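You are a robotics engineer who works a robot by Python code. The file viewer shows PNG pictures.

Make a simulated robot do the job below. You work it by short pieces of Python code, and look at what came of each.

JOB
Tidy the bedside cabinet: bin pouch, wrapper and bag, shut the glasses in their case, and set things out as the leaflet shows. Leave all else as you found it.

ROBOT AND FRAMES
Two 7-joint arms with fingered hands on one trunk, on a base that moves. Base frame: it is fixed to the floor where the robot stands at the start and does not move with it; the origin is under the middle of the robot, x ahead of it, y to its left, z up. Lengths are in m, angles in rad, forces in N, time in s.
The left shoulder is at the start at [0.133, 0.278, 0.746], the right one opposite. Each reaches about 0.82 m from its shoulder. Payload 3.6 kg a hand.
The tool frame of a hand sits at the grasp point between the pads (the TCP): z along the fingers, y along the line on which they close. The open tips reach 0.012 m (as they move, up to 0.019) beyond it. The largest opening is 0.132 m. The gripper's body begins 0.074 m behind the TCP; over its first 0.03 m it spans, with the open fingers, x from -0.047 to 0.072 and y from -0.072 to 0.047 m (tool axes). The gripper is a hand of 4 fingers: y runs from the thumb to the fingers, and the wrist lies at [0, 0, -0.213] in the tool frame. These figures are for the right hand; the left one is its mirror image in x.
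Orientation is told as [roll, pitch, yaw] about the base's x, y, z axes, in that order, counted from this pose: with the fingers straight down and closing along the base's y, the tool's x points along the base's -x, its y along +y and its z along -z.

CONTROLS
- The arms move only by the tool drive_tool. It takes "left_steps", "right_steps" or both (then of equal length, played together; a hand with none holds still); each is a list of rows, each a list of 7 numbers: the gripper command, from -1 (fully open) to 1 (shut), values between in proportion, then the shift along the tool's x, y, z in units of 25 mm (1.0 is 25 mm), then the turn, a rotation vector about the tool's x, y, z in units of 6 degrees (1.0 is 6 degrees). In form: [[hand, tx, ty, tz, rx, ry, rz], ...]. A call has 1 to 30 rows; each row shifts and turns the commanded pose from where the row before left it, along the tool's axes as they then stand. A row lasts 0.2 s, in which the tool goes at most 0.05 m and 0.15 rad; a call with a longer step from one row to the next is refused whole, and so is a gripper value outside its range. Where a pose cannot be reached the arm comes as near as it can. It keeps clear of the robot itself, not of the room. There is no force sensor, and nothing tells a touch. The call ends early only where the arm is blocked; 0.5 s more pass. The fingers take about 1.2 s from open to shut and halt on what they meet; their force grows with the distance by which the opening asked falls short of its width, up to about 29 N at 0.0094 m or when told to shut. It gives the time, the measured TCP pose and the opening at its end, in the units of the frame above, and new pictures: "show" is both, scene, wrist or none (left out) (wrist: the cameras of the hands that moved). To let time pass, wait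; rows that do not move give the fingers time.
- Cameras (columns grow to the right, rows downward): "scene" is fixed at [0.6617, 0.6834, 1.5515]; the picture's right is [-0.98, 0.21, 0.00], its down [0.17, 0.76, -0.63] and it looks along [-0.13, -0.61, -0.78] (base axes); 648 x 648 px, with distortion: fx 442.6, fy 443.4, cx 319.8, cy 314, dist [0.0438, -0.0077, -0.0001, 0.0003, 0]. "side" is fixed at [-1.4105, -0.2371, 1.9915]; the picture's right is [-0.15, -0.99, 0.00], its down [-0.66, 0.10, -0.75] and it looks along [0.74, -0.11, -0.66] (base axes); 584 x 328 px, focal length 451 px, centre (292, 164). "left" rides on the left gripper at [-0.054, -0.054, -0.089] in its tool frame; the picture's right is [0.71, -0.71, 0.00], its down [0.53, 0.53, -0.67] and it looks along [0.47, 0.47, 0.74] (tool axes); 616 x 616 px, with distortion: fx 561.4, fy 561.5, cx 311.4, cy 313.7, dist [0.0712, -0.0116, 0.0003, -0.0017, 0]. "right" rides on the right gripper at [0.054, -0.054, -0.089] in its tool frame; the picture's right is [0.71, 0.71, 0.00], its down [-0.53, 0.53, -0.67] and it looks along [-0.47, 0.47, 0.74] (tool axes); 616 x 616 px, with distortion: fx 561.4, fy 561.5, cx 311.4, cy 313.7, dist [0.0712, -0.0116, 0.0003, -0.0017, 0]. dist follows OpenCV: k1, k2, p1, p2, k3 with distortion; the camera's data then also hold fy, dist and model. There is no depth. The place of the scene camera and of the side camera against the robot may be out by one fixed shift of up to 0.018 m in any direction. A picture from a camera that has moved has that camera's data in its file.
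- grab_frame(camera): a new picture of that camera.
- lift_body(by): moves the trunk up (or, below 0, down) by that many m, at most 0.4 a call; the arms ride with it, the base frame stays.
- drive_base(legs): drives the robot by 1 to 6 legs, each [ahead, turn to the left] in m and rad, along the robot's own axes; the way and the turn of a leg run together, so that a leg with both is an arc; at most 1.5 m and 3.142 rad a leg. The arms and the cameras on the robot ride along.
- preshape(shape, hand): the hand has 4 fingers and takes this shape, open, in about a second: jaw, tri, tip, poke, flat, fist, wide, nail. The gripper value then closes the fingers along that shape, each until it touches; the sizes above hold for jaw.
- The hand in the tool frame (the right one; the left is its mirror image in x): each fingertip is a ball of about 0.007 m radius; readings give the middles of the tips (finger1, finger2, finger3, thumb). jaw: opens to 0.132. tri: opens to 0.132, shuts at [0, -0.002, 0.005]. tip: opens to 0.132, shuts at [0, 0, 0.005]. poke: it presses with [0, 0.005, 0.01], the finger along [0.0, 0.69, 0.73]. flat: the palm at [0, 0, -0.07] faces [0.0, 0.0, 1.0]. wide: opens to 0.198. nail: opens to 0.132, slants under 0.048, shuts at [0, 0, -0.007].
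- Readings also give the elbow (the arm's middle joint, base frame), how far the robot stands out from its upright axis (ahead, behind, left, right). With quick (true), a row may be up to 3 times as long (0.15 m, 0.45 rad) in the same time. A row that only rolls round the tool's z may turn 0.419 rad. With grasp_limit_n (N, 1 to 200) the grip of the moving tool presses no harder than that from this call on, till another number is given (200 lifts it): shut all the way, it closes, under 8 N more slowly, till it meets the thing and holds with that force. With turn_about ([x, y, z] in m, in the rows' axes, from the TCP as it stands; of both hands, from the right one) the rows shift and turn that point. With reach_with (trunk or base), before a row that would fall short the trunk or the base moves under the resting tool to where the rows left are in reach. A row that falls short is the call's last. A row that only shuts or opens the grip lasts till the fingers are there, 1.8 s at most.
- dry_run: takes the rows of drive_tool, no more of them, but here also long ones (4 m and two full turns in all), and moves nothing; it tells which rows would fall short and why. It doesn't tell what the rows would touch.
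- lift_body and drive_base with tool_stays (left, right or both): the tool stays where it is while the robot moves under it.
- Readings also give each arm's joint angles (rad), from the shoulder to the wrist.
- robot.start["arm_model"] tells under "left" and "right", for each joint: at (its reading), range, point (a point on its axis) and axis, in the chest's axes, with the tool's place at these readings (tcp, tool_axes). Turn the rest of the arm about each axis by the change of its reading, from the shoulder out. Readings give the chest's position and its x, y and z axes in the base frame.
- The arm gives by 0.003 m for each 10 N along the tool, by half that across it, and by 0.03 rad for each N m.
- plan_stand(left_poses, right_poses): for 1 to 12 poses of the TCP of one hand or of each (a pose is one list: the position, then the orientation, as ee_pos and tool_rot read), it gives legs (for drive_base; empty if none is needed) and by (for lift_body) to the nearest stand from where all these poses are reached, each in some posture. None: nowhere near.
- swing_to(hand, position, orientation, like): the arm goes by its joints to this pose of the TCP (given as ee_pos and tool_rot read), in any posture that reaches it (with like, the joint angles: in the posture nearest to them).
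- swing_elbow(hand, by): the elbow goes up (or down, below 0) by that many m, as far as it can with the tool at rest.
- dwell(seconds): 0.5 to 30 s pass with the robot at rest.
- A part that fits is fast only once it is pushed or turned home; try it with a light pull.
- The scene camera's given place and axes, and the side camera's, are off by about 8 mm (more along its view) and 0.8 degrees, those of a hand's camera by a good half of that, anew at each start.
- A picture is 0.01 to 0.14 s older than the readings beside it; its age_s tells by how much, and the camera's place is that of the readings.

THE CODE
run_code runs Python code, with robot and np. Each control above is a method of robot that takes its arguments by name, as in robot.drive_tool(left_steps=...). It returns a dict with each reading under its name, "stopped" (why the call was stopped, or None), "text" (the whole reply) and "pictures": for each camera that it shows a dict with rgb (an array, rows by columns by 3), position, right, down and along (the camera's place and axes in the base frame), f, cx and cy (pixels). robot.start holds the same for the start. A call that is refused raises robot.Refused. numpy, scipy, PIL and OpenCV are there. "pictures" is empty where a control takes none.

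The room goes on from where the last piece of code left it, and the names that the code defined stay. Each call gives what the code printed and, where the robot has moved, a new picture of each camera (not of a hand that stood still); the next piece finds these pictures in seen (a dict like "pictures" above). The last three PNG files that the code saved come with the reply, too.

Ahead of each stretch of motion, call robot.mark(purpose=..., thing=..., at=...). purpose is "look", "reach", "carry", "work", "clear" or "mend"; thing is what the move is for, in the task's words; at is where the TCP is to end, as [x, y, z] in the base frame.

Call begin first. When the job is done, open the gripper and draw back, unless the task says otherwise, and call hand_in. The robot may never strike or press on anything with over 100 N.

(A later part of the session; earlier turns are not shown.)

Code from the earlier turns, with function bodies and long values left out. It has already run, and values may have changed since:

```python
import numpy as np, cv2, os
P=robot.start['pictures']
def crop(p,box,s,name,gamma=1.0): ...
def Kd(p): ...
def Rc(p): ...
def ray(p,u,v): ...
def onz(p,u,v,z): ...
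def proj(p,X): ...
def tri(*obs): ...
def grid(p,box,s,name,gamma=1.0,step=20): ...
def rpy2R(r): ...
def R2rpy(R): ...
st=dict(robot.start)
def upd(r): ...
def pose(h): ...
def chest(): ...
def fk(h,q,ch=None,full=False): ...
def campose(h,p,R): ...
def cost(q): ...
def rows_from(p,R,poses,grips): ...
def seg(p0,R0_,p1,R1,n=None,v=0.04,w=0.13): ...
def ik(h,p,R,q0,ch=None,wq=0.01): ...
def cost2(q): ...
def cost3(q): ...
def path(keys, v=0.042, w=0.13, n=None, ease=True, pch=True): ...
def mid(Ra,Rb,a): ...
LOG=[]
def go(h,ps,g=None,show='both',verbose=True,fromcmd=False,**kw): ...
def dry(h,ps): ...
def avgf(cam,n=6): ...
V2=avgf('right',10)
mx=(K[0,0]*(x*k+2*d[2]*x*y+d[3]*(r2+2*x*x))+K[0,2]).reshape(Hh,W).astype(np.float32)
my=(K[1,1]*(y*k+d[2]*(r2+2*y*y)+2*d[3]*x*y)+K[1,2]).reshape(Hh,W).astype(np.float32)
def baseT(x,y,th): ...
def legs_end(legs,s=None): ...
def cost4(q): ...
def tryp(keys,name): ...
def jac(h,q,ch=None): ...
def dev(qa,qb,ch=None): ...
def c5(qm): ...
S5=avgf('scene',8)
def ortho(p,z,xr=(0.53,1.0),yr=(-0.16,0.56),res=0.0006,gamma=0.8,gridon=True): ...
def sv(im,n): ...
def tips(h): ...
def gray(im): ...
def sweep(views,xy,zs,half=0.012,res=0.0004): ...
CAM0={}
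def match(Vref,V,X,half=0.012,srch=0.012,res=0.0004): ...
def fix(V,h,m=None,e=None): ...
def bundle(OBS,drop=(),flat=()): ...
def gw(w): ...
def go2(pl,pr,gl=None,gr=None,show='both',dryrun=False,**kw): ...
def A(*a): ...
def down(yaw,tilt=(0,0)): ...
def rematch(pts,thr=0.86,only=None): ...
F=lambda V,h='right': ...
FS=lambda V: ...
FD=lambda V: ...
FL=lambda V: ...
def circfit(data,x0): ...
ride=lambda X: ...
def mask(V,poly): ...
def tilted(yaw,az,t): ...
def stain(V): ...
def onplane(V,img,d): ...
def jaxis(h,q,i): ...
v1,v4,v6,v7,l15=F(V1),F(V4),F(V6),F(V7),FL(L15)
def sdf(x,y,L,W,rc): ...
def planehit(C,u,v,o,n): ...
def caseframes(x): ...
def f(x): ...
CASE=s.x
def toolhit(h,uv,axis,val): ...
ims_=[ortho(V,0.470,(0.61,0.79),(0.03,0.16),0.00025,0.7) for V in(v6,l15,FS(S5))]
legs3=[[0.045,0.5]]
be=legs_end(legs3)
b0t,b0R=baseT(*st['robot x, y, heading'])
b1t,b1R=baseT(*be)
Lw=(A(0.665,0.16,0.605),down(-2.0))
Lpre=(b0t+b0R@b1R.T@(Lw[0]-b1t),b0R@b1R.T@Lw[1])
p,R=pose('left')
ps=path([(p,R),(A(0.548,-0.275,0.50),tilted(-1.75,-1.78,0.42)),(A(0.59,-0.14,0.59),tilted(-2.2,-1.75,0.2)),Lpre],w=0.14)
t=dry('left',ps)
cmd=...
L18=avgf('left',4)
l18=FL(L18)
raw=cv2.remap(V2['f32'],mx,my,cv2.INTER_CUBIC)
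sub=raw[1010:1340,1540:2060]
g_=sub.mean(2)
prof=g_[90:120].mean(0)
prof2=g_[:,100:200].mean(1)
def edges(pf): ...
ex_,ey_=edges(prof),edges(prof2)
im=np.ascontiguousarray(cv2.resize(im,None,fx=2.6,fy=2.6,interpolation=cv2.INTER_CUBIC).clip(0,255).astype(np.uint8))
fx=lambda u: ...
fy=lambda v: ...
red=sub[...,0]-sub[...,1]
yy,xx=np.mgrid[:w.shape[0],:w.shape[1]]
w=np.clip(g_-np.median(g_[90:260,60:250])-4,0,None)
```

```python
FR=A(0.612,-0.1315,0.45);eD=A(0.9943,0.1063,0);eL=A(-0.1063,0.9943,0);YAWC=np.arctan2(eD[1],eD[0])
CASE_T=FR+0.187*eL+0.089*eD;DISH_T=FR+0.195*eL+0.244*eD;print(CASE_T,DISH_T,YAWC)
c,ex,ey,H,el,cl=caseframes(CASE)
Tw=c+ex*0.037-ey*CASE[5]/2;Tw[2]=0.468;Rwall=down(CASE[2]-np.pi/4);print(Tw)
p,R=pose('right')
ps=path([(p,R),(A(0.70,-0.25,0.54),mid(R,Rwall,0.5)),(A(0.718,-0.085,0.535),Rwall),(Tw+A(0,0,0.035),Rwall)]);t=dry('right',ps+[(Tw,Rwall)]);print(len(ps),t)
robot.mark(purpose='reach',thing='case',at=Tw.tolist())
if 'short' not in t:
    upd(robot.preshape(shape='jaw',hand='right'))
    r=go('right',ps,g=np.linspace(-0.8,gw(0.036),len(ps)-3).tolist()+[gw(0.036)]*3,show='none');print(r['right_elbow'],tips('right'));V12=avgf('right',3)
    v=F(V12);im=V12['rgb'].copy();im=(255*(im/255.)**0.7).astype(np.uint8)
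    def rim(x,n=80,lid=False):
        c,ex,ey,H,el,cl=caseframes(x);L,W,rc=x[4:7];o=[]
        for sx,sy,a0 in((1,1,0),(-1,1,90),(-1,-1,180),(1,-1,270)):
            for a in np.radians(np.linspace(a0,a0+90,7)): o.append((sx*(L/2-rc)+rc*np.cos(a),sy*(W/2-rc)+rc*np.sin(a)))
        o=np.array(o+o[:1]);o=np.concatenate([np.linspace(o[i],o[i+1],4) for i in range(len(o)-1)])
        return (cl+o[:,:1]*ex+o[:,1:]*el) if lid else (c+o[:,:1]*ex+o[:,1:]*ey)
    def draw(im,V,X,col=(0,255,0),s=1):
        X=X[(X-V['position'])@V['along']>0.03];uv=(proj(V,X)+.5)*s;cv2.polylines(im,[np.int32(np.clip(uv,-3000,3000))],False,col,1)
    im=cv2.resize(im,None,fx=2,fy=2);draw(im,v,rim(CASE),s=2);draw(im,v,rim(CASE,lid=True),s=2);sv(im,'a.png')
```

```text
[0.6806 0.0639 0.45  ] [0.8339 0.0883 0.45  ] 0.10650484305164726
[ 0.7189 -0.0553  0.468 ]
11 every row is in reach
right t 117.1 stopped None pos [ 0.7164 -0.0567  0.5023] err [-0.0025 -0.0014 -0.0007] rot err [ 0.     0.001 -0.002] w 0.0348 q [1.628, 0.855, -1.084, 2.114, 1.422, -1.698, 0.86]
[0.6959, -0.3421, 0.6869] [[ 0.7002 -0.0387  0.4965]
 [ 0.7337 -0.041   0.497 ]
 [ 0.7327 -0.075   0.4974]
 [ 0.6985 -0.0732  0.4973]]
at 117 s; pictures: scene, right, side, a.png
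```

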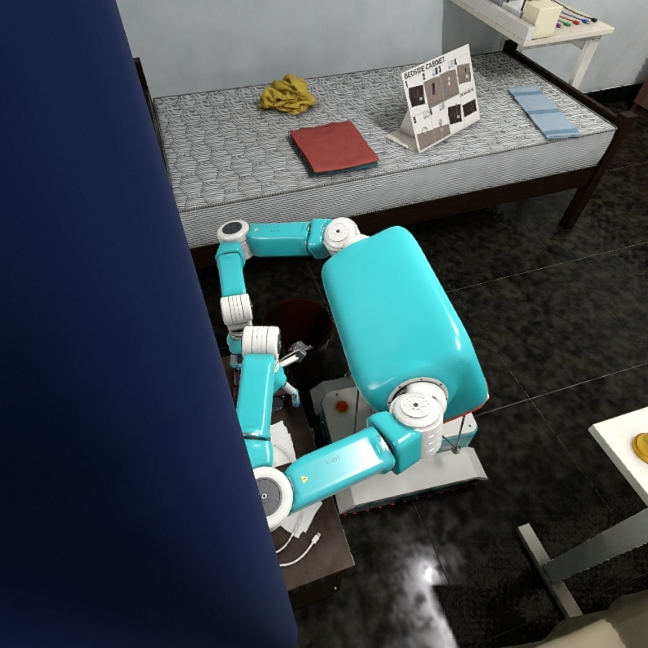

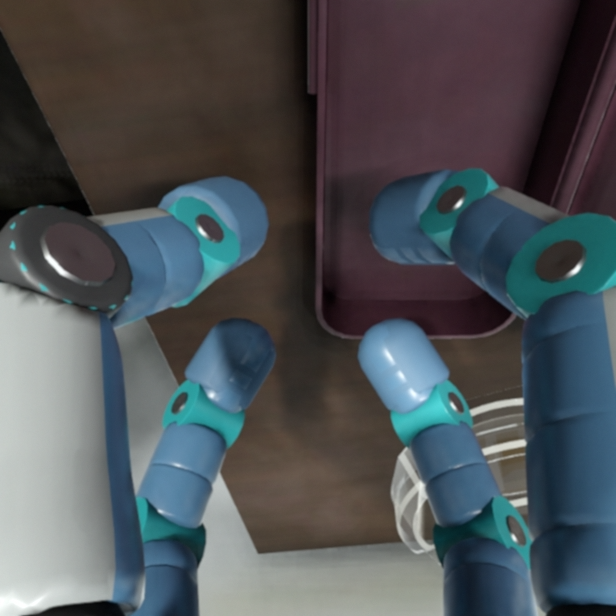

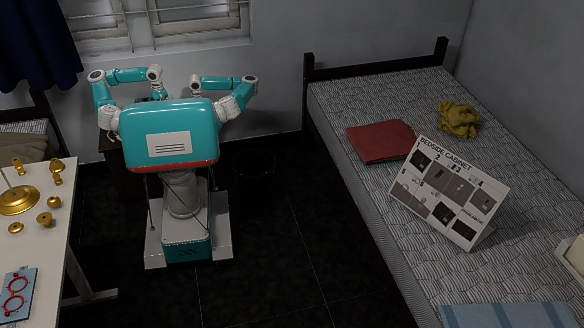

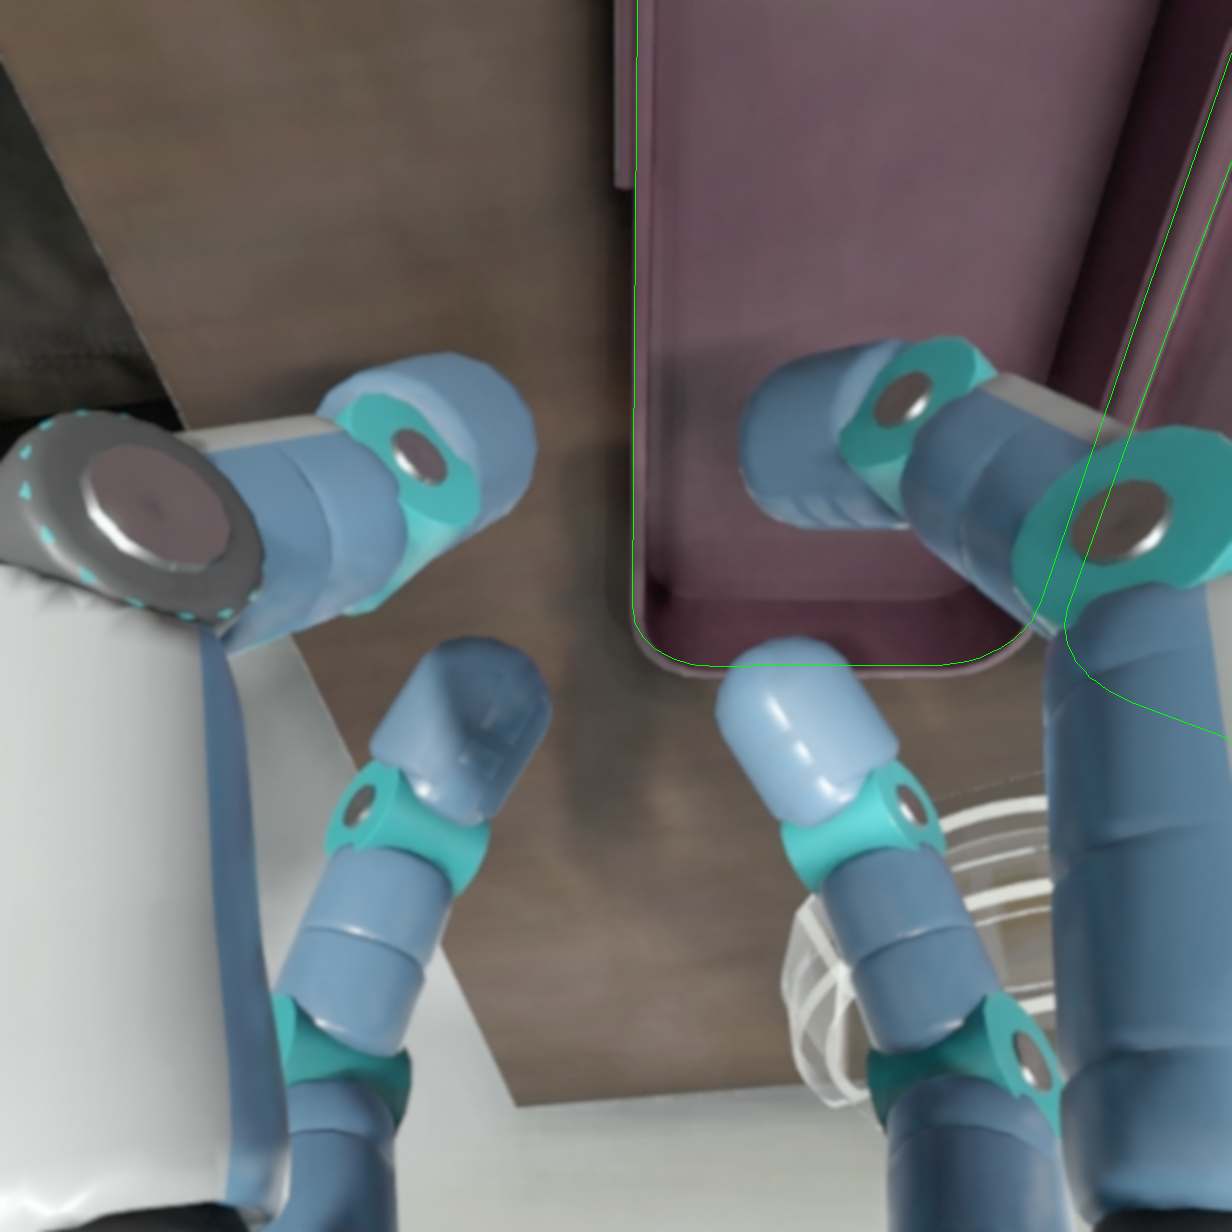

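```python
p,R=pose('right');Tw2=Tw+A(0.0,-0.0003,0)
ps=[(p+(Tw2-p)*a,Rwall) for a in(0.4,0.8,1.0)]
r=go('right',ps,g=gw(0.03),show='none')
if not r['stopped'] and np.linalg.norm(pose('right')[0]-Tw2)<0.004:
    r=go('right',[(Tw2,Rwall)]*3,g=1,fromcmd=True,show='wrist',grasp_limit_n=10);print(r['right_fingertips'],tips('right'))
```

```text
right t 118.0 stopped None pos [ 0.7214 -0.0535  0.47  ] err [0.0025 0.0021 0.002 ] rot err [0.001 0.004 0.006] w 0.0294 q [1.576, 0.836, -1.127, 2.075, 1.342, -1.651, 0.819]
right t 119.8 stopped None pos [ 0.7218 -0.0537  0.4696] err [0.0029 0.0019 0.0016] rot err [-0.001  0.002  0.006] w 0.0045 q [1.574, 0.836, -1.129, 2.073, 1.34, -1.651, 0.819]
[[0.0084, -0.0003, 0.0048], [-0.0006, 0.0081, 0.0052], [-0.0082, 0.0001, 0.0053], [-0.0003, -0.0081, 0.0047]] [[ 0.7159 -0.0477  0.4648]
 [ 0.7281 -0.0486  0.4644]
 [ 0.7274 -0.0597  0.4643]
 [ 0.716  -0.0594  0.4649]]
at 120 s; pictures: scene, right, side
```

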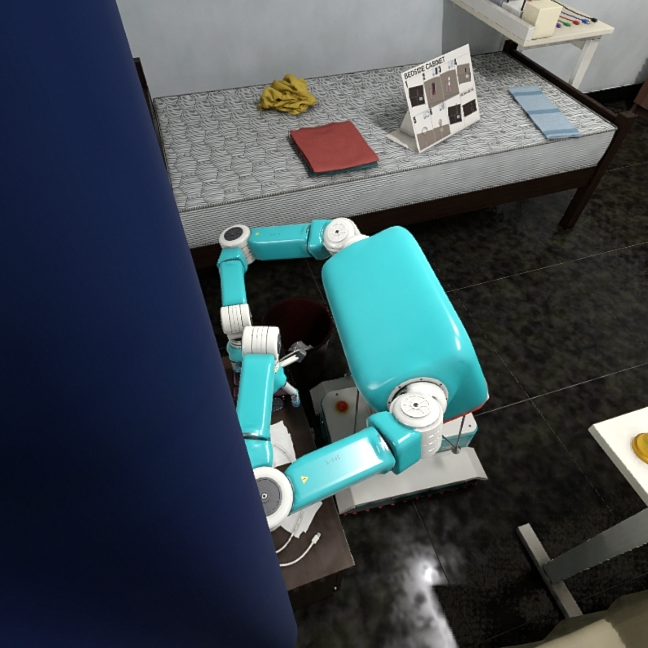

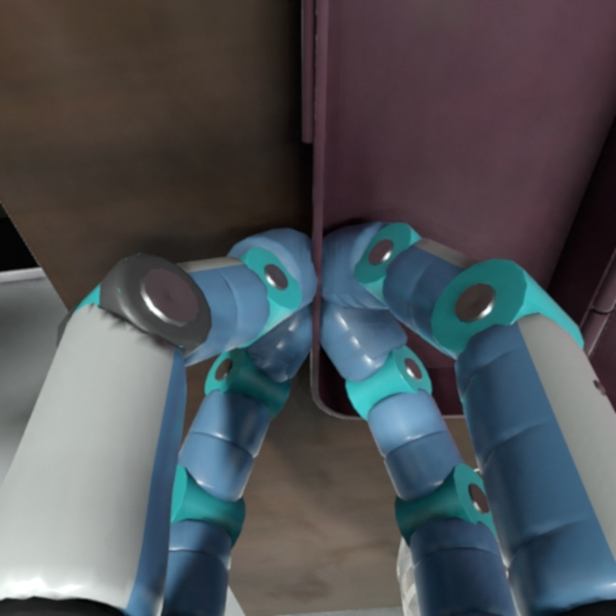

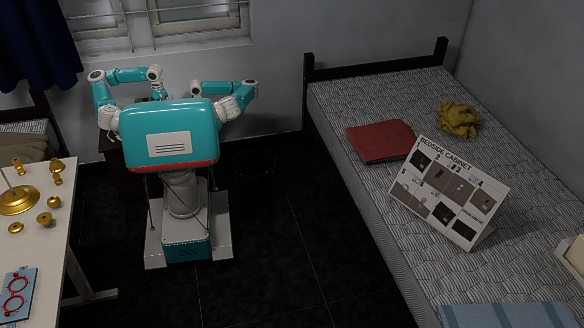

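```python
pr,Rr=pose('right');offA,offL=0.0389,-0.0295
Rr2=down(YAWC-np.pi/4)
def casegrip(centre,z): X=centre+offA*eD+offL*eL;X[2]=z;return X
zg=pr[2]+0.0005
Tr=casegrip(FR+0.05*eL+0.089*eD,zg);print(Tr)
psr=path([(pr,Rr),(Tr,Rr2)],n=6)
GA=np.radians(20);Gc=A(0.691,0.094,0.473);Rgl=down(GA-0.75*np.pi)
psl=path([pose('left'),(Gc+A(0,0,0.055),Rgl)],n=6)
t=go2(psl,psr,dryrun=True);print(t)
robot.mark(purpose='carry',thing='case, aside from the glasses',at=Tr.tolist())
if 'short' not in t:
    r=go2(psl,psr,gl=np.linspace(gw(0.10),gw(0.078),6),gr=1,show='none');L19=avgf('left',3);V13=avgf('right',2);print(r['left_elbow'],tips('left'))
    sv(np.hstack([ortho(V,0.470,(0.61,0.79),(0.0,0.17),0.00025,0.7) for V in(FL(L19),l18)]),'a.png')
```

```text
[ 0.737  -0.0975  0.4701]
every row is in reach
left fingertips at the last pose, as now bent (base frame): [[0.665, 0.037, 0.523], [0.747, 0.067, 0.523], [0.717, 0.149, 0.523], [0.635, 0.119, 0.523]]
right fingertips at the last pose, as now bent (base frame): [[0.729, -0.093, 0.464], [0.741, -0.092, 0.464], [0.742, -0.103, 0.464], [0.731, -0.104, 0.464]]
left t 121.6 stopped None pos [0.6908 0.0937 0.5277] err [-0.0002 -0.0003 -0.0003] rot err [ 0.001 -0.    -0.001] w 0.0739 q [1.852, 0.634, -1.211, 2.007, -1.632, 1.646, -1.834]
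right t 121.6 stopped None pos [ 0.7374 -0.099   0.4705] err [ 0.0004 -0.0015  0.0004] rot err [-0.003 -0.    -0.006] w 0.0045 q [1.541, 0.972, -1.107, 2.093, 1.361, -1.614, 0.569]
[0.7109, 0.3808, 0.7243] [[0.6733 0.0555 0.5227]
 [0.7289 0.0753 0.5226]
 [0.7088 0.1321 0.5232]
 [0.6497 0.113  0.5231]]
at 122 s; pictures: scene, right, left, side, a.png
```

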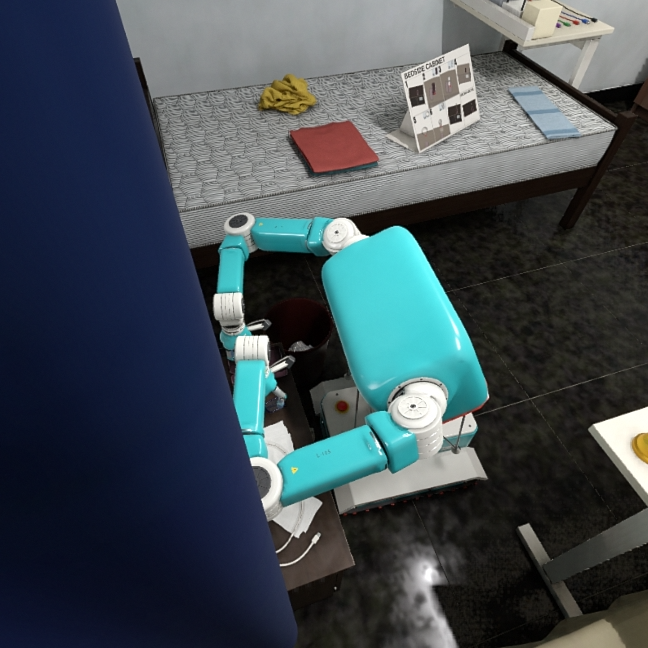

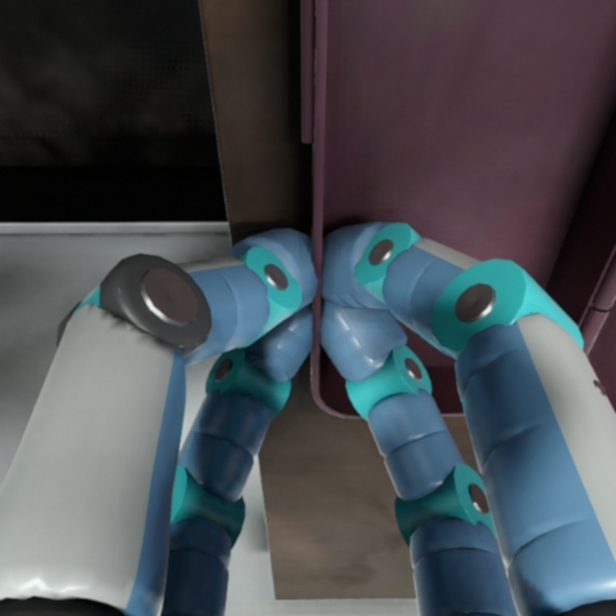

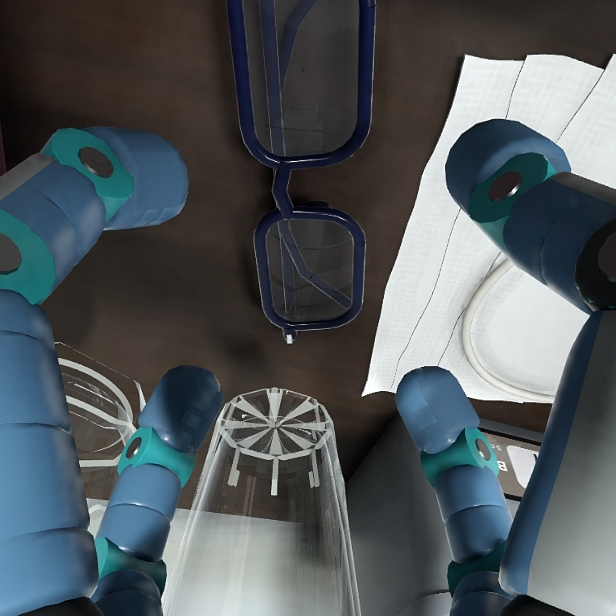

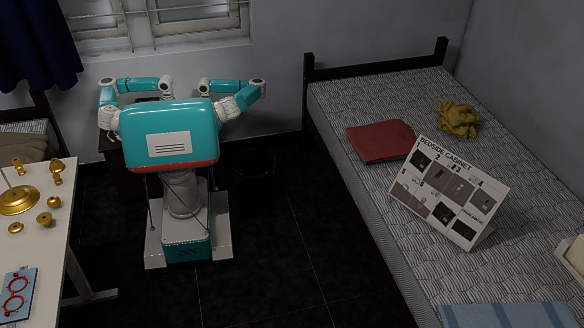

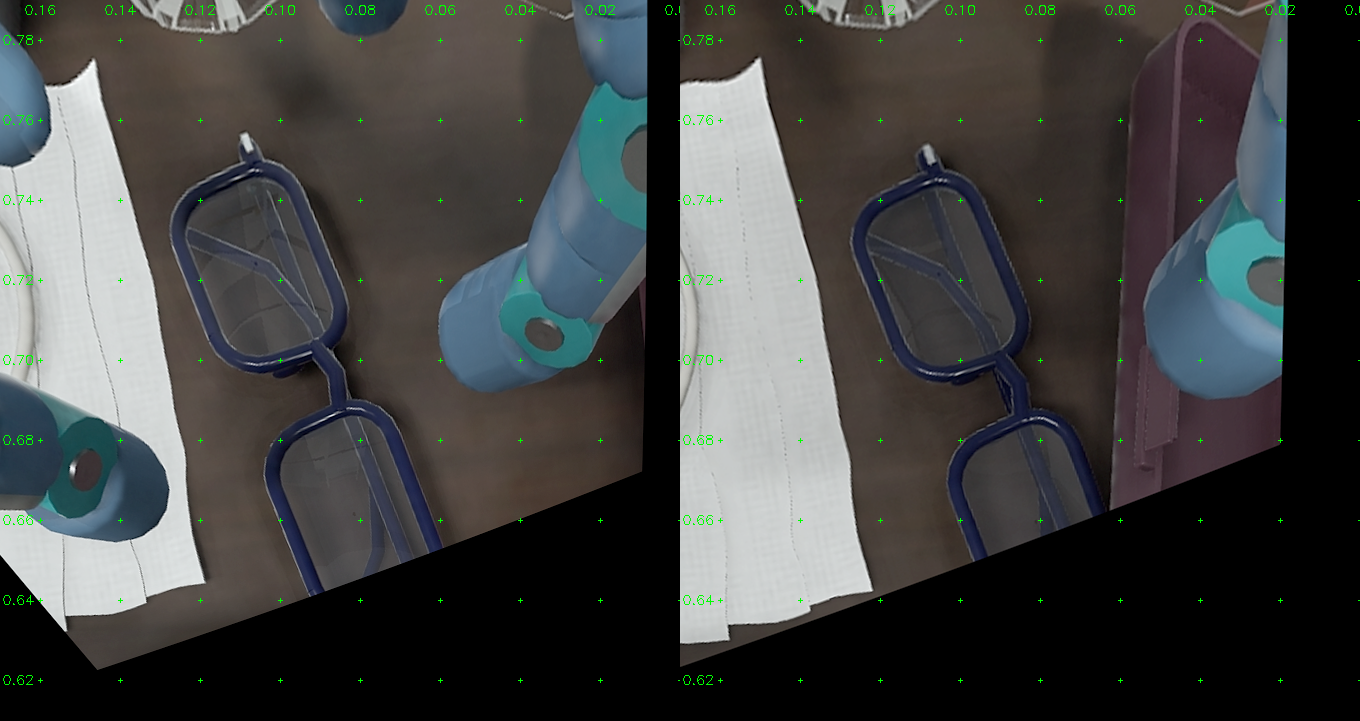

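```python
p,R=pose('left');Gc=A(0.6915,0.093,0.4725)
ps=[(p+(Gc-p)*a,Rgl) for a in(0.3,0.62,0.88,1.0)];print(dry('left',ps))
robot.mark(purpose='reach',thing='glasses',at=Gc.tolist())
r=go('left',ps,g=gw(0.075),show='wrist');sv(r['pictures']['left']['rgb'],'a.png');print(tips('left'))
if not r['stopped'] and np.linalg.norm(pose('left')[0]-Gc)<0.003:
    r=go('left',[(Gc,Rgl)]*2,g=1,fromcmd=True,show='wrist',grasp_limit_n=6);print(r['left_fingertips'],tips('left'))
```

```text
every row is in reach
left t 122.8 stopped None pos [0.6914 0.0926 0.4734] err [-0.0001 -0.0004  0.0009] rot err [ 0.001 -0.    -0.003] w 0.0756 q [1.768, 0.609, -1.293, 1.981, -1.756, 1.578, -1.852]
[[0.6729 0.0535 0.4683]
 [0.732  0.0731 0.4684]
 [0.7106 0.1328 0.4683]
 [0.6504 0.112  0.4688]]
left t 124.5 stopped None pos [0.6913 0.0928 0.4733] err [-0.0002 -0.0002  0.0008] rot err [ 0.001 -0.    -0.001] w 0.05 q [1.768, 0.609, -1.293, 1.981, -1.756, 1.578, -1.852]
[[-0.0317, 0.0001, 0.0048], [0.0004, 0.0304, 0.0046], [0.0313, 0.0002, 0.0056], [0.0002, -0.0296, 0.0048]] [[0.678  0.064  0.4685]
 [0.719  0.0803 0.4687]
 [0.7047 0.1211 0.4677]
 [0.6646 0.1055 0.4685]]
at 125 s; pictures: scene, left, side, a.png
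```

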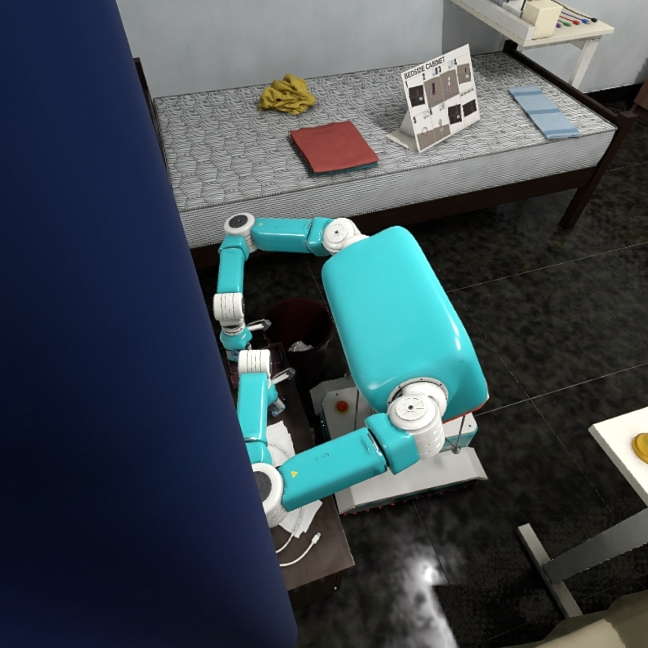

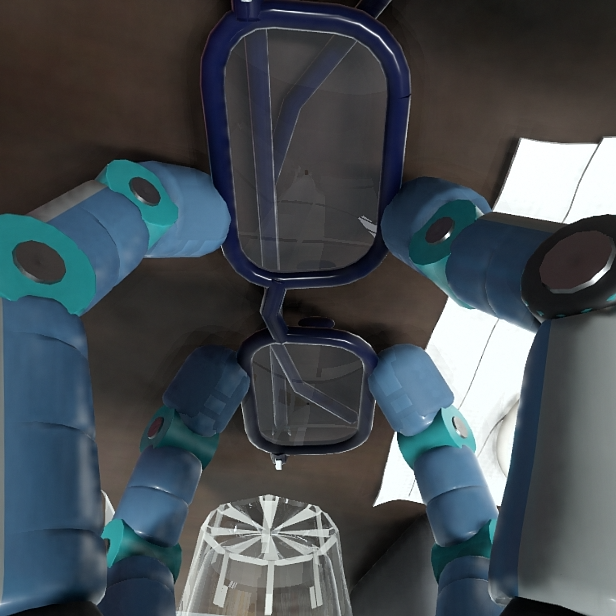

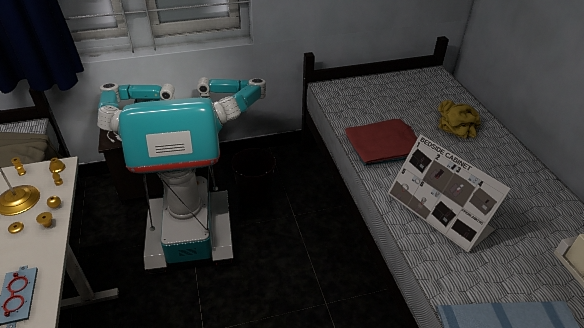

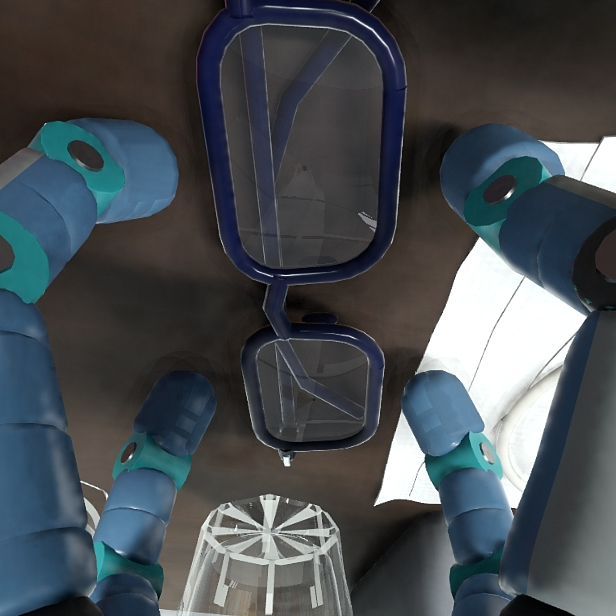

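```python
L20=LOG[-2]['pictures']['left'];L21=avgf('left',2);l19,l20,l21=FL(L19),FL(L20),FL(L21)
print('hinge',tri((l19,289,339),(l20,287,461)))
print('bridge',tri((l19,281,188),(l20,271,305)))
print('f lens inner end',tri((l19,305,163),(l20,310,275)))
print('r lens inner end',tri((l19,310,212),(l20,312,330)))
ims_=[]
for z in(0.464,0.470):
    a=ortho(l19,z,(0.63,0.77),(0.055,0.135),0.0002,0.7,False);b=ortho(l20,z,(0.63,0.77),(0.055,0.135),0.0002,0.7,False)
    ims_.append(np.dstack([a[...,1],b[...,1],b[...,1]]))
ims_.append(ortho(l21,0.468,(0.63,0.77),(0.055,0.135),0.0002,0.7,True))
sv(np.hstack(ims_),'a.png')
```

```text
hinge (array([0.7548, 0.1086, 0.4698]), [0.00012255113242932492, 0.0001225511324293117])
bridge (array([0.6943, 0.0858, 0.4729]), [0.00038530168712611485, 0.0003853016871261491])
f lens inner end (array([0.6853, 0.0909, 0.4705]), [0.0004481962203131538, 0.00044819622031319454])
r lens inner end (array([0.6998, 0.0971, 0.4713]), [5.0555692578113945e-05, 5.0555692578068056e-05])
at 125 s; pictures: a.png
```

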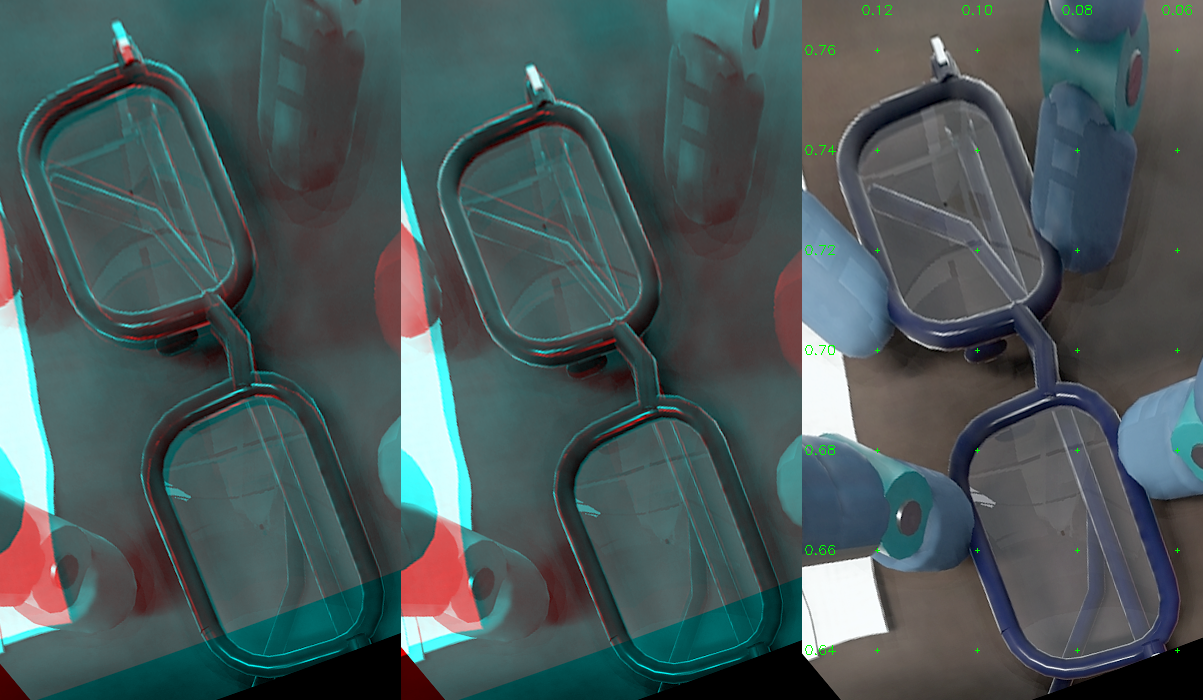

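```python
p,R=pose('left');Rgl2=down(YAWC-0.75*np.pi);Lh=A(0.648,0.163,0.558)
ps=path([(p,R),(p+A(0,0.002,0.035),R),(A(0.67,0.13,0.55),mid(R,Rgl2,0.6)),(Lh,Rgl2)],v=0.025);t=dry('left',ps);print(len(ps),t)
Tr2=casegrip(CASE_T,zg);psr=path([pose('right'),(Tr2,Rr2)],v=0.028)
print(go2(ps+[ps[-1]]*len(psr),[pose('right')]*len(ps)+psr,dryrun=True))
robot.mark(purpose='carry',thing='glasses',at=Lh.tolist())
if 'short' not in t:
    r=go('left',ps,g=1,show='wrist');print(r['left_elbow'],r['left_fingertips']);print(dry('right',psr))
```

```text
7 every row is in reach
every row is in reach
left fingertips at the last pose, as now bent (base frame): [[0.629, 0.138, 0.552], [0.673, 0.143, 0.553], [0.668, 0.187, 0.552], [0.625, 0.181, 0.552]]
right fingertips at the last pose, as now bent (base frame): [[0.714, 0.044, 0.464], [0.725, 0.046, 0.464], [0.727, 0.034, 0.464], [0.715, 0.033, 0.464]]
left t 126.4 stopped None pos [0.6479 0.1619 0.5586] err [-0.0001 -0.0011  0.0006] rot err [ 0.002  0.004 -0.001] w 0.0499 q [1.831, 0.85, -1.121, 2.302, -1.52, 1.677, -1.988]
[0.692, 0.4461, 0.7426] [[-0.0317, 0.0001, 0.0048], [-0.0004, 0.0315, 0.0055], [0.0313, 0.0002, 0.0056], [0.0002, -0.0296, 0.0048]]
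every row is in reach
at 126 s; pictures: scene, left, side
```

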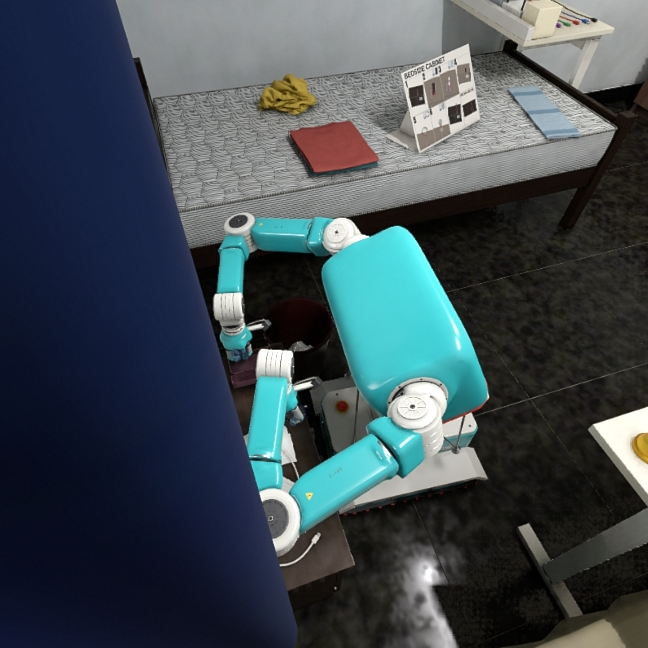

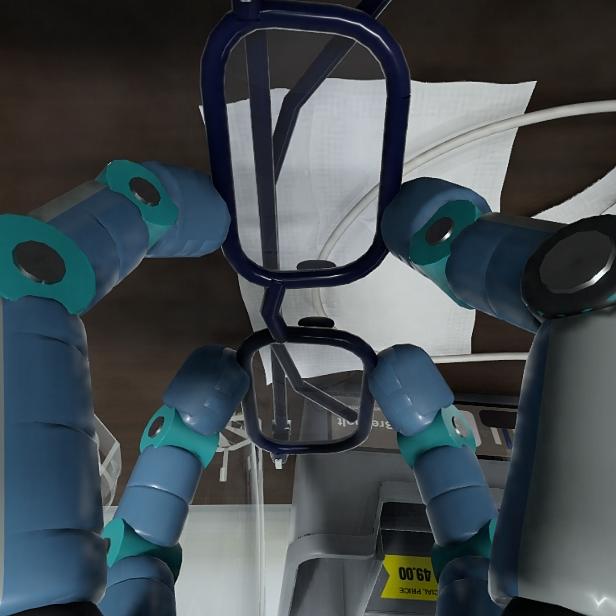

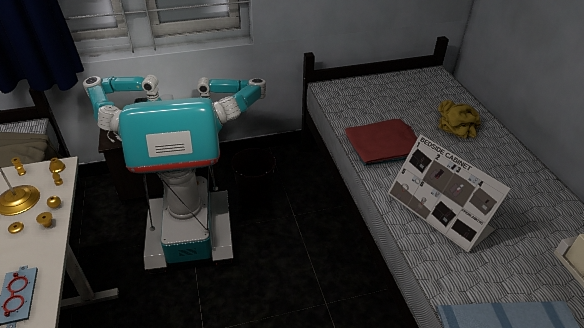

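```python
robot.mark(purpose='carry',thing='case',at=Tr2.tolist())
r=go('right',psr,g=1,show='none');V14=avgf('right',3);L22=avgf('left',3);S10=avgf('scene',3)
def casex(centre,yaw,th=CASE[7]): x=CASE.copy();x[0],x[1],x[2],x[7]=centre[0],centre[1],yaw,th;return x
CT=casex(CASE_T,YAWC);out=[]
for V in(F(V14),FL(L22)):
    im=(255*(V['rgb']/255.)**0.7).astype(np.uint8);draw(im,V,rim(CT));draw(im,V,rim(CT,lid=True));out.append(im)
sv(np.hstack(out),'a.png')
```

```text
right t 128.0 stopped None pos [0.7199 0.0391 0.4696] err [-0.0025  0.0004 -0.0005] rot err [-0.    -0.005 -0.001] w 0.0062 q [1.679, 0.548, -1.183, 1.859, 1.311, -1.67, 0.756]
at 128 s; pictures: scene, right, side, a.png
```

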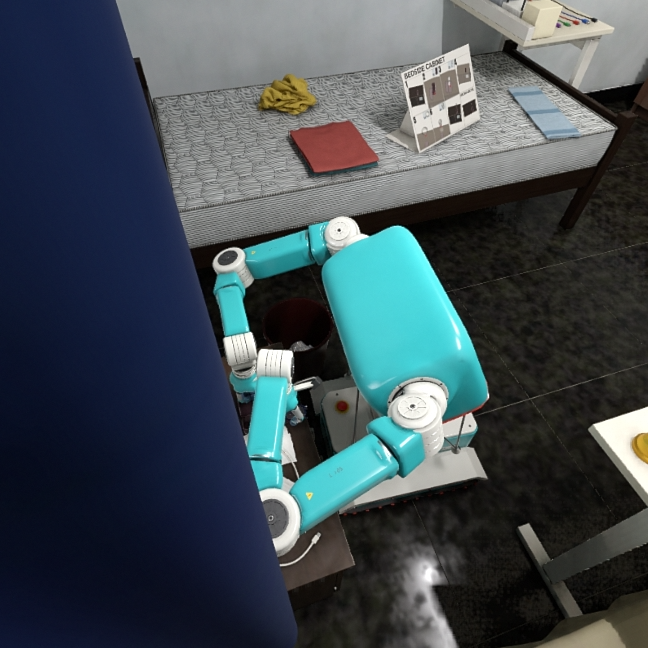

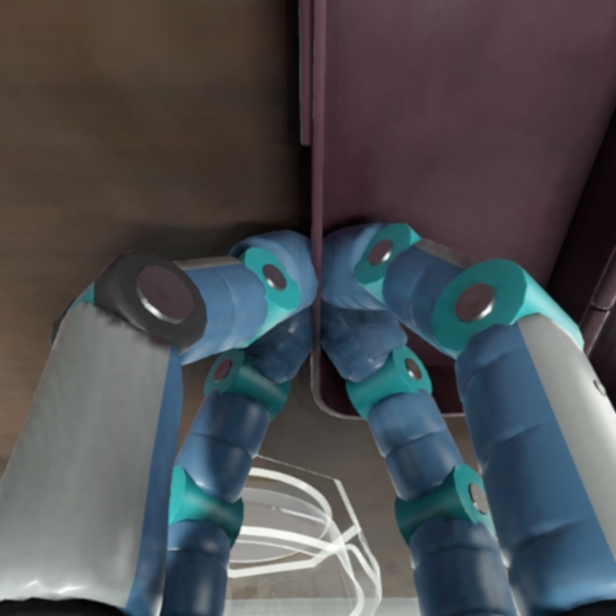

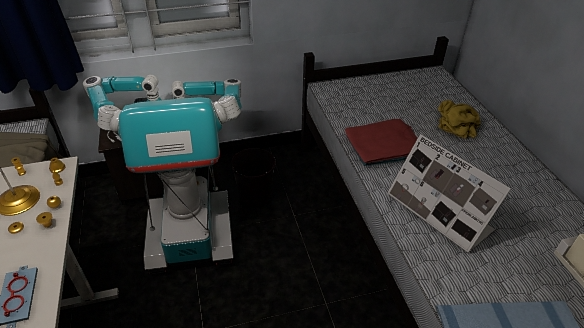

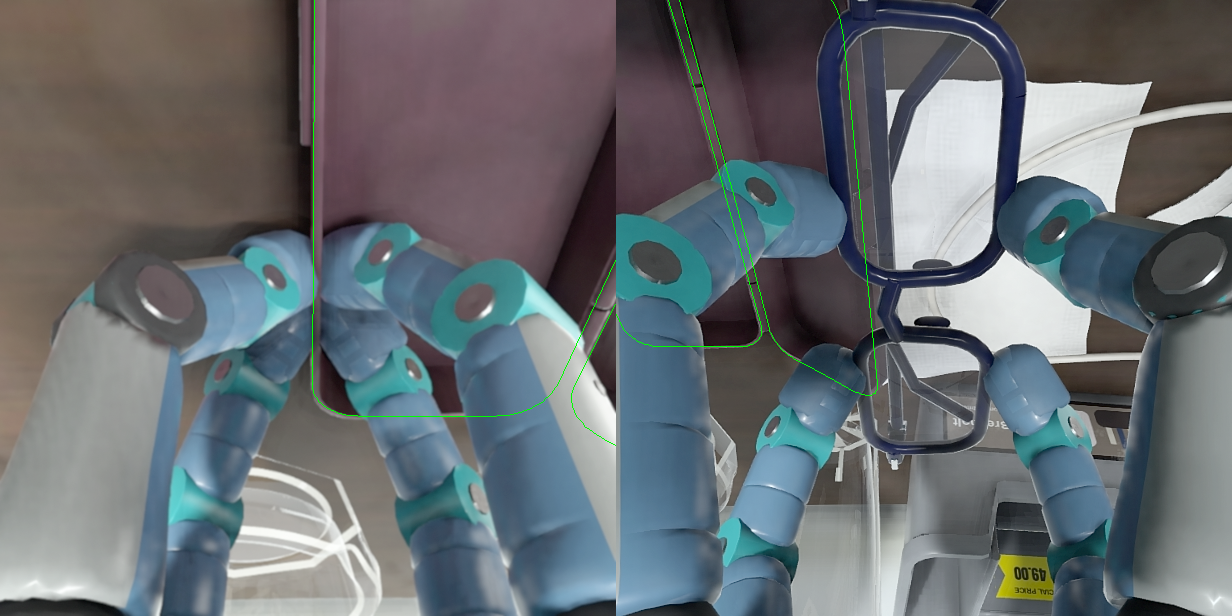

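```python
pr,Rr=pose('right');pl,Rl=pose('left')
robot.mark(purpose='clear',thing='case',at=[0.745,-0.105,0.555])
r=go('right',[(pr,Rr)],g=gw(0.03),show='none')
Rw_=(A(0.745,-0.105,0.555),down(YAWC-np.pi/4))
psr=path([(pr,Rr),(pr+A(0,-0.001,0.035),Rr),(A(0.73,-0.02,0.545),Rr),Rw_],v=0.035)
Tgl=CASE_T-0.0015*eD;Tgl[2]=0.515
psl=[(pl,Rl)]*3+path([(pl,Rl),(A(0.672,0.09,0.55),Rgl2),(Tgl,Rgl2)],v=0.025)
t=go2(psl,psr,dryrun=True);print(len(psl),len(psr),t)
robot.mark(purpose='carry',thing='glasses',at=[float(Tgl[0]),float(Tgl[1]),0.478])
if 'short' not in t:
    r=go2(psl,psr,gl=1,gr=[gw(0.03)]*3+[gw(0.05),gw(0.08),gw(0.11)],show='none');V15=avgf('right',3);L23=avgf('left',3)
    out=[]
    for V in(F(V15),FL(L23)):
        im=(255*(V['rgb']/255.)**0.7).astype(np.uint8);draw(im,V,rim(CT));draw(im,V,rim(CT,lid=True));out.append(im)
    sv(np.hstack(out),'a.png')
```

```text
right t 129.5 stopped None pos [0.7204 0.039  0.4701] err [ 0.0005 -0.0001  0.0005] rot err [ 0.001  0.001 -0.   ] w 0.0315 q [1.679, 0.55, -1.183, 1.859, 1.312, -1.669, 0.754]
9 7 every row is in reach
left fingertips at the last pose, as now bent (base frame): [[0.66, 0.039, 0.509], [0.704, 0.044, 0.51], [0.7, 0.088, 0.509], [0.657, 0.083, 0.508]]
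right fingertips at the last pose, as now bent (base frame): [[0.728, -0.091, 0.549], [0.759, -0.087, 0.549], [0.763, -0.118, 0.549], [0.732, -0.122, 0.549]]
left t 132.5 stopped None pos [0.68   0.0635 0.5125] err [ 0.0009 -0.0002 -0.0025] rot err [-0.007 -0.006  0.001] w 0.049 q [1.855, 0.538, -1.253, 1.96, -1.677, 1.616, -2.028]
right t 132.5 stopped None pos [ 0.7458 -0.1043  0.5528] err [ 0.0008  0.0007 -0.0022] rot err [ 0.    -0.004 -0.001] w 0.1094 q [1.7, 1.038, -1.031, 2.096, 1.567, -1.695, 0.555]
at 133 s; pictures: scene, right, left, side, a.png
```

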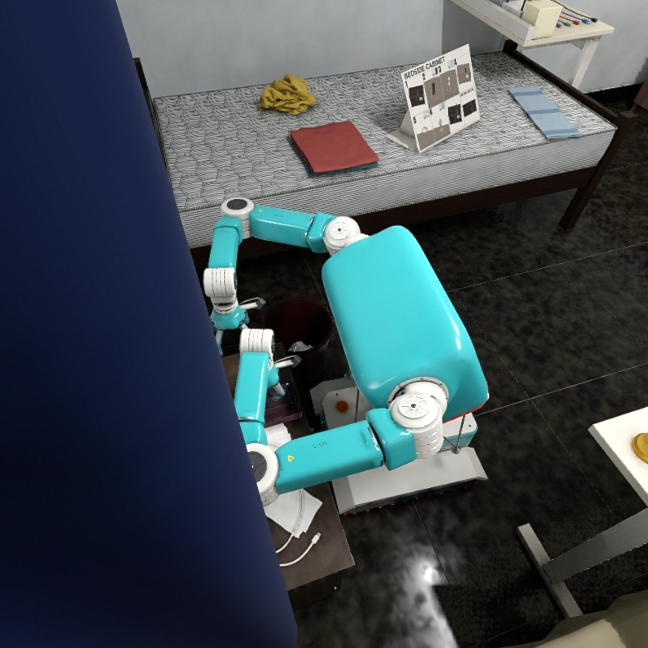

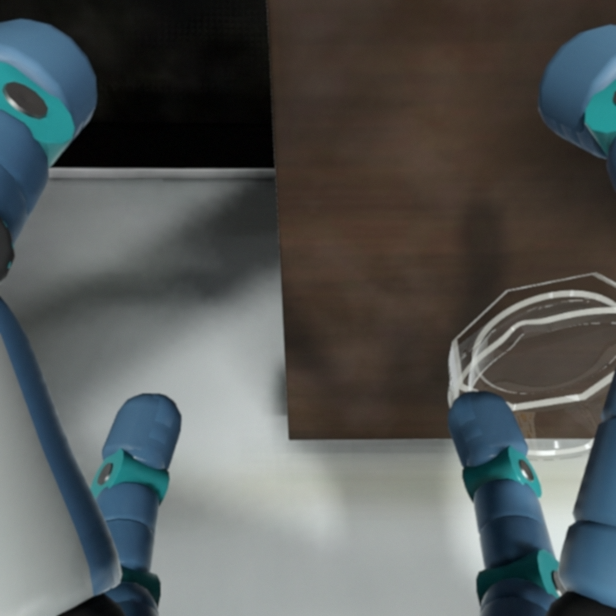

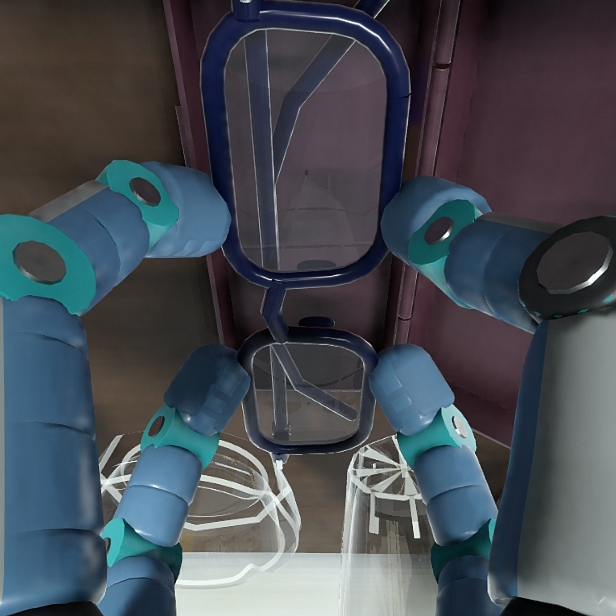

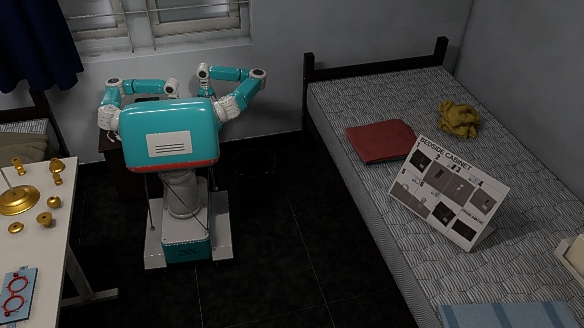

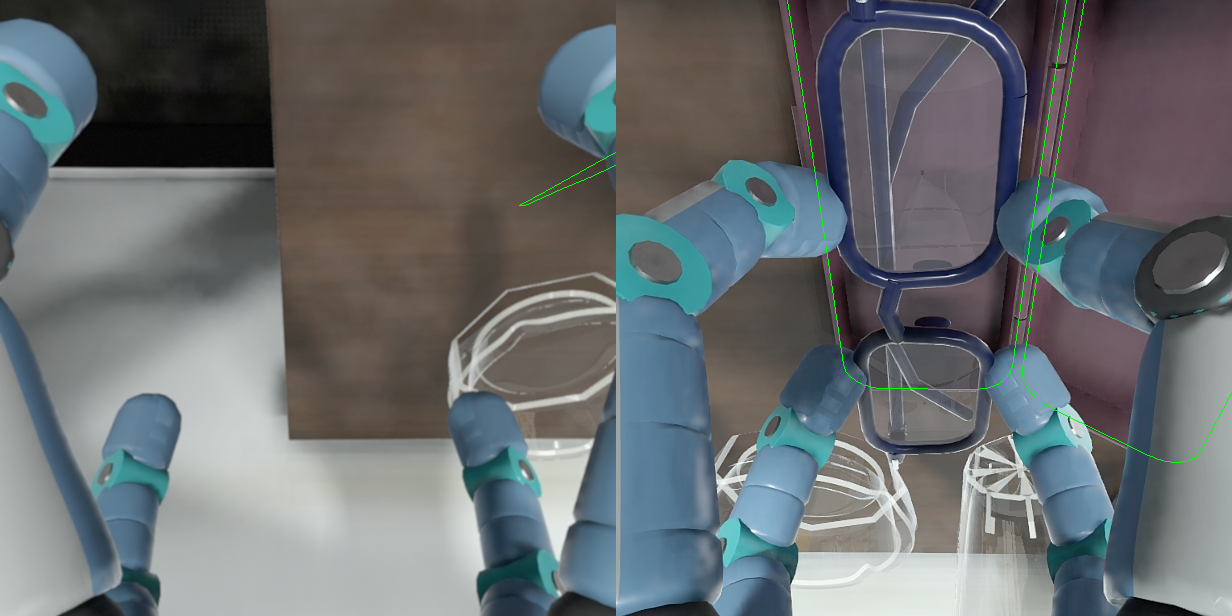

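```python
p,R=pose('left');Tg2=A(Tgl[0],Tgl[1]-0.0003,0.4785)
ps=[(p+(Tg2-p)*a,Rgl2) for a in(0.35,0.68,0.9,1.0)]
r=go('left',ps,g=1,show='wrist');print(r['left_fingertips'])
```

```text
left t 133.8 stopped None pos [0.6799 0.0632 0.4816] err [ 0.0008 -0.0002  0.0031] rot err [ 0.003  0.004 -0.001] w 0.049 q [1.808, 0.518, -1.306, 1.934, -1.737, 1.583, -2.042]
[[-0.0317, 0.0001, 0.0048], [-0.0001, 0.0313, 0.0054], [0.0313, 0.0002, 0.0056], [0.0002, -0.0296, 0.0048]]
at 134 s; pictures: scene, left, side
```

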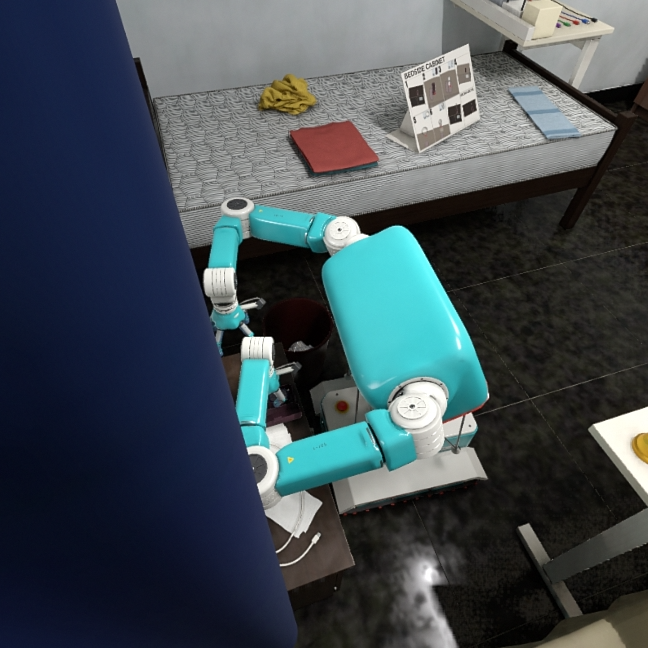

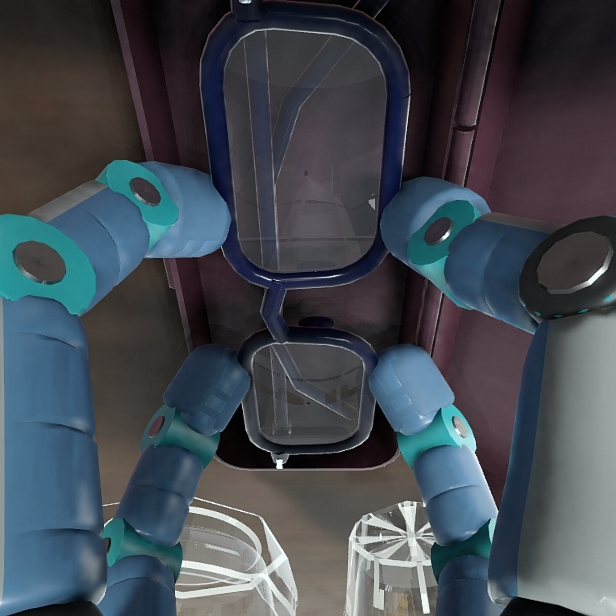

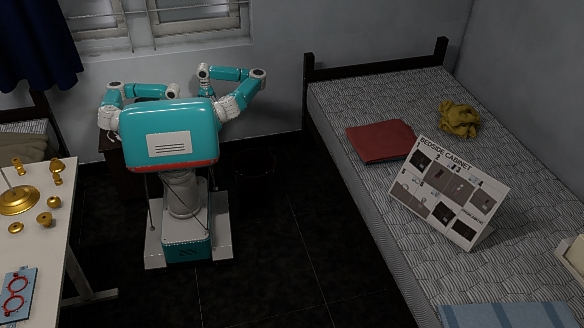

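```python
p,R=cmd['left']
ps=[(p+A(0,0,-0.003),R),(p+A(0,0,-0.003),R)]
r=go('left',ps,g=[1,gw(0.057)],fromcmd=True,show='wrist');print(r['left_fingertips']);sv(r['pictures']['left']['rgb'],'a.png')
robot.mark(purpose='clear',thing='glasses',at=[float(p[0]),float(p[1]+0.02),0.54])
p1,R1=pose('left')
ps=[(p1+A(0,0,0.008),R),(p1+A(0,0.001,0.028),R),(p1+A(-0.001,0.008,0.048),R),(p1+A(-0.002,0.02,0.06),R)]
r=go('left',ps,g=[gw(0.057),gw(0.066),gw(0.076),gw(0.076)],show='none');L24=avgf('left',3)
V=FL(L24);im=(255*(V['rgb']/255.)**0.7).astype(np.uint8);im=cv2.resize(im,None,fx=2,fy=2);draw(im,V,rim(CT),s=2);draw(im,V,rim(CT,lid=True),s=2);sv(im,'b.png')
```

```text
left t 135.3 stopped None pos [0.6785 0.0634 0.48  ] err [-0.0006 -0.      0.0045] rot err [ 0.003  0.003 -0.003] w 0.0556 q [1.808, 0.517, -1.307, 1.934, -1.738, 1.581, -2.044]
[[-0.0348, 0.0003, 0.0049], [-0.0001, 0.0341, 0.0051], [0.0321, 0.0004, 0.005], [-0.0001, -0.0321, 0.0043]]
left t 136.6 stopped None pos [0.6776 0.0854 0.5366] err [ 0.0011  0.002  -0.0034] rot err [ 0.003  0.003 -0.001] w 0.0751 q [1.876, 0.606, -1.21, 2.021, -1.611, 1.651, -2.026]
at 137 s; pictures: scene, left, side, a.png, b.png
```

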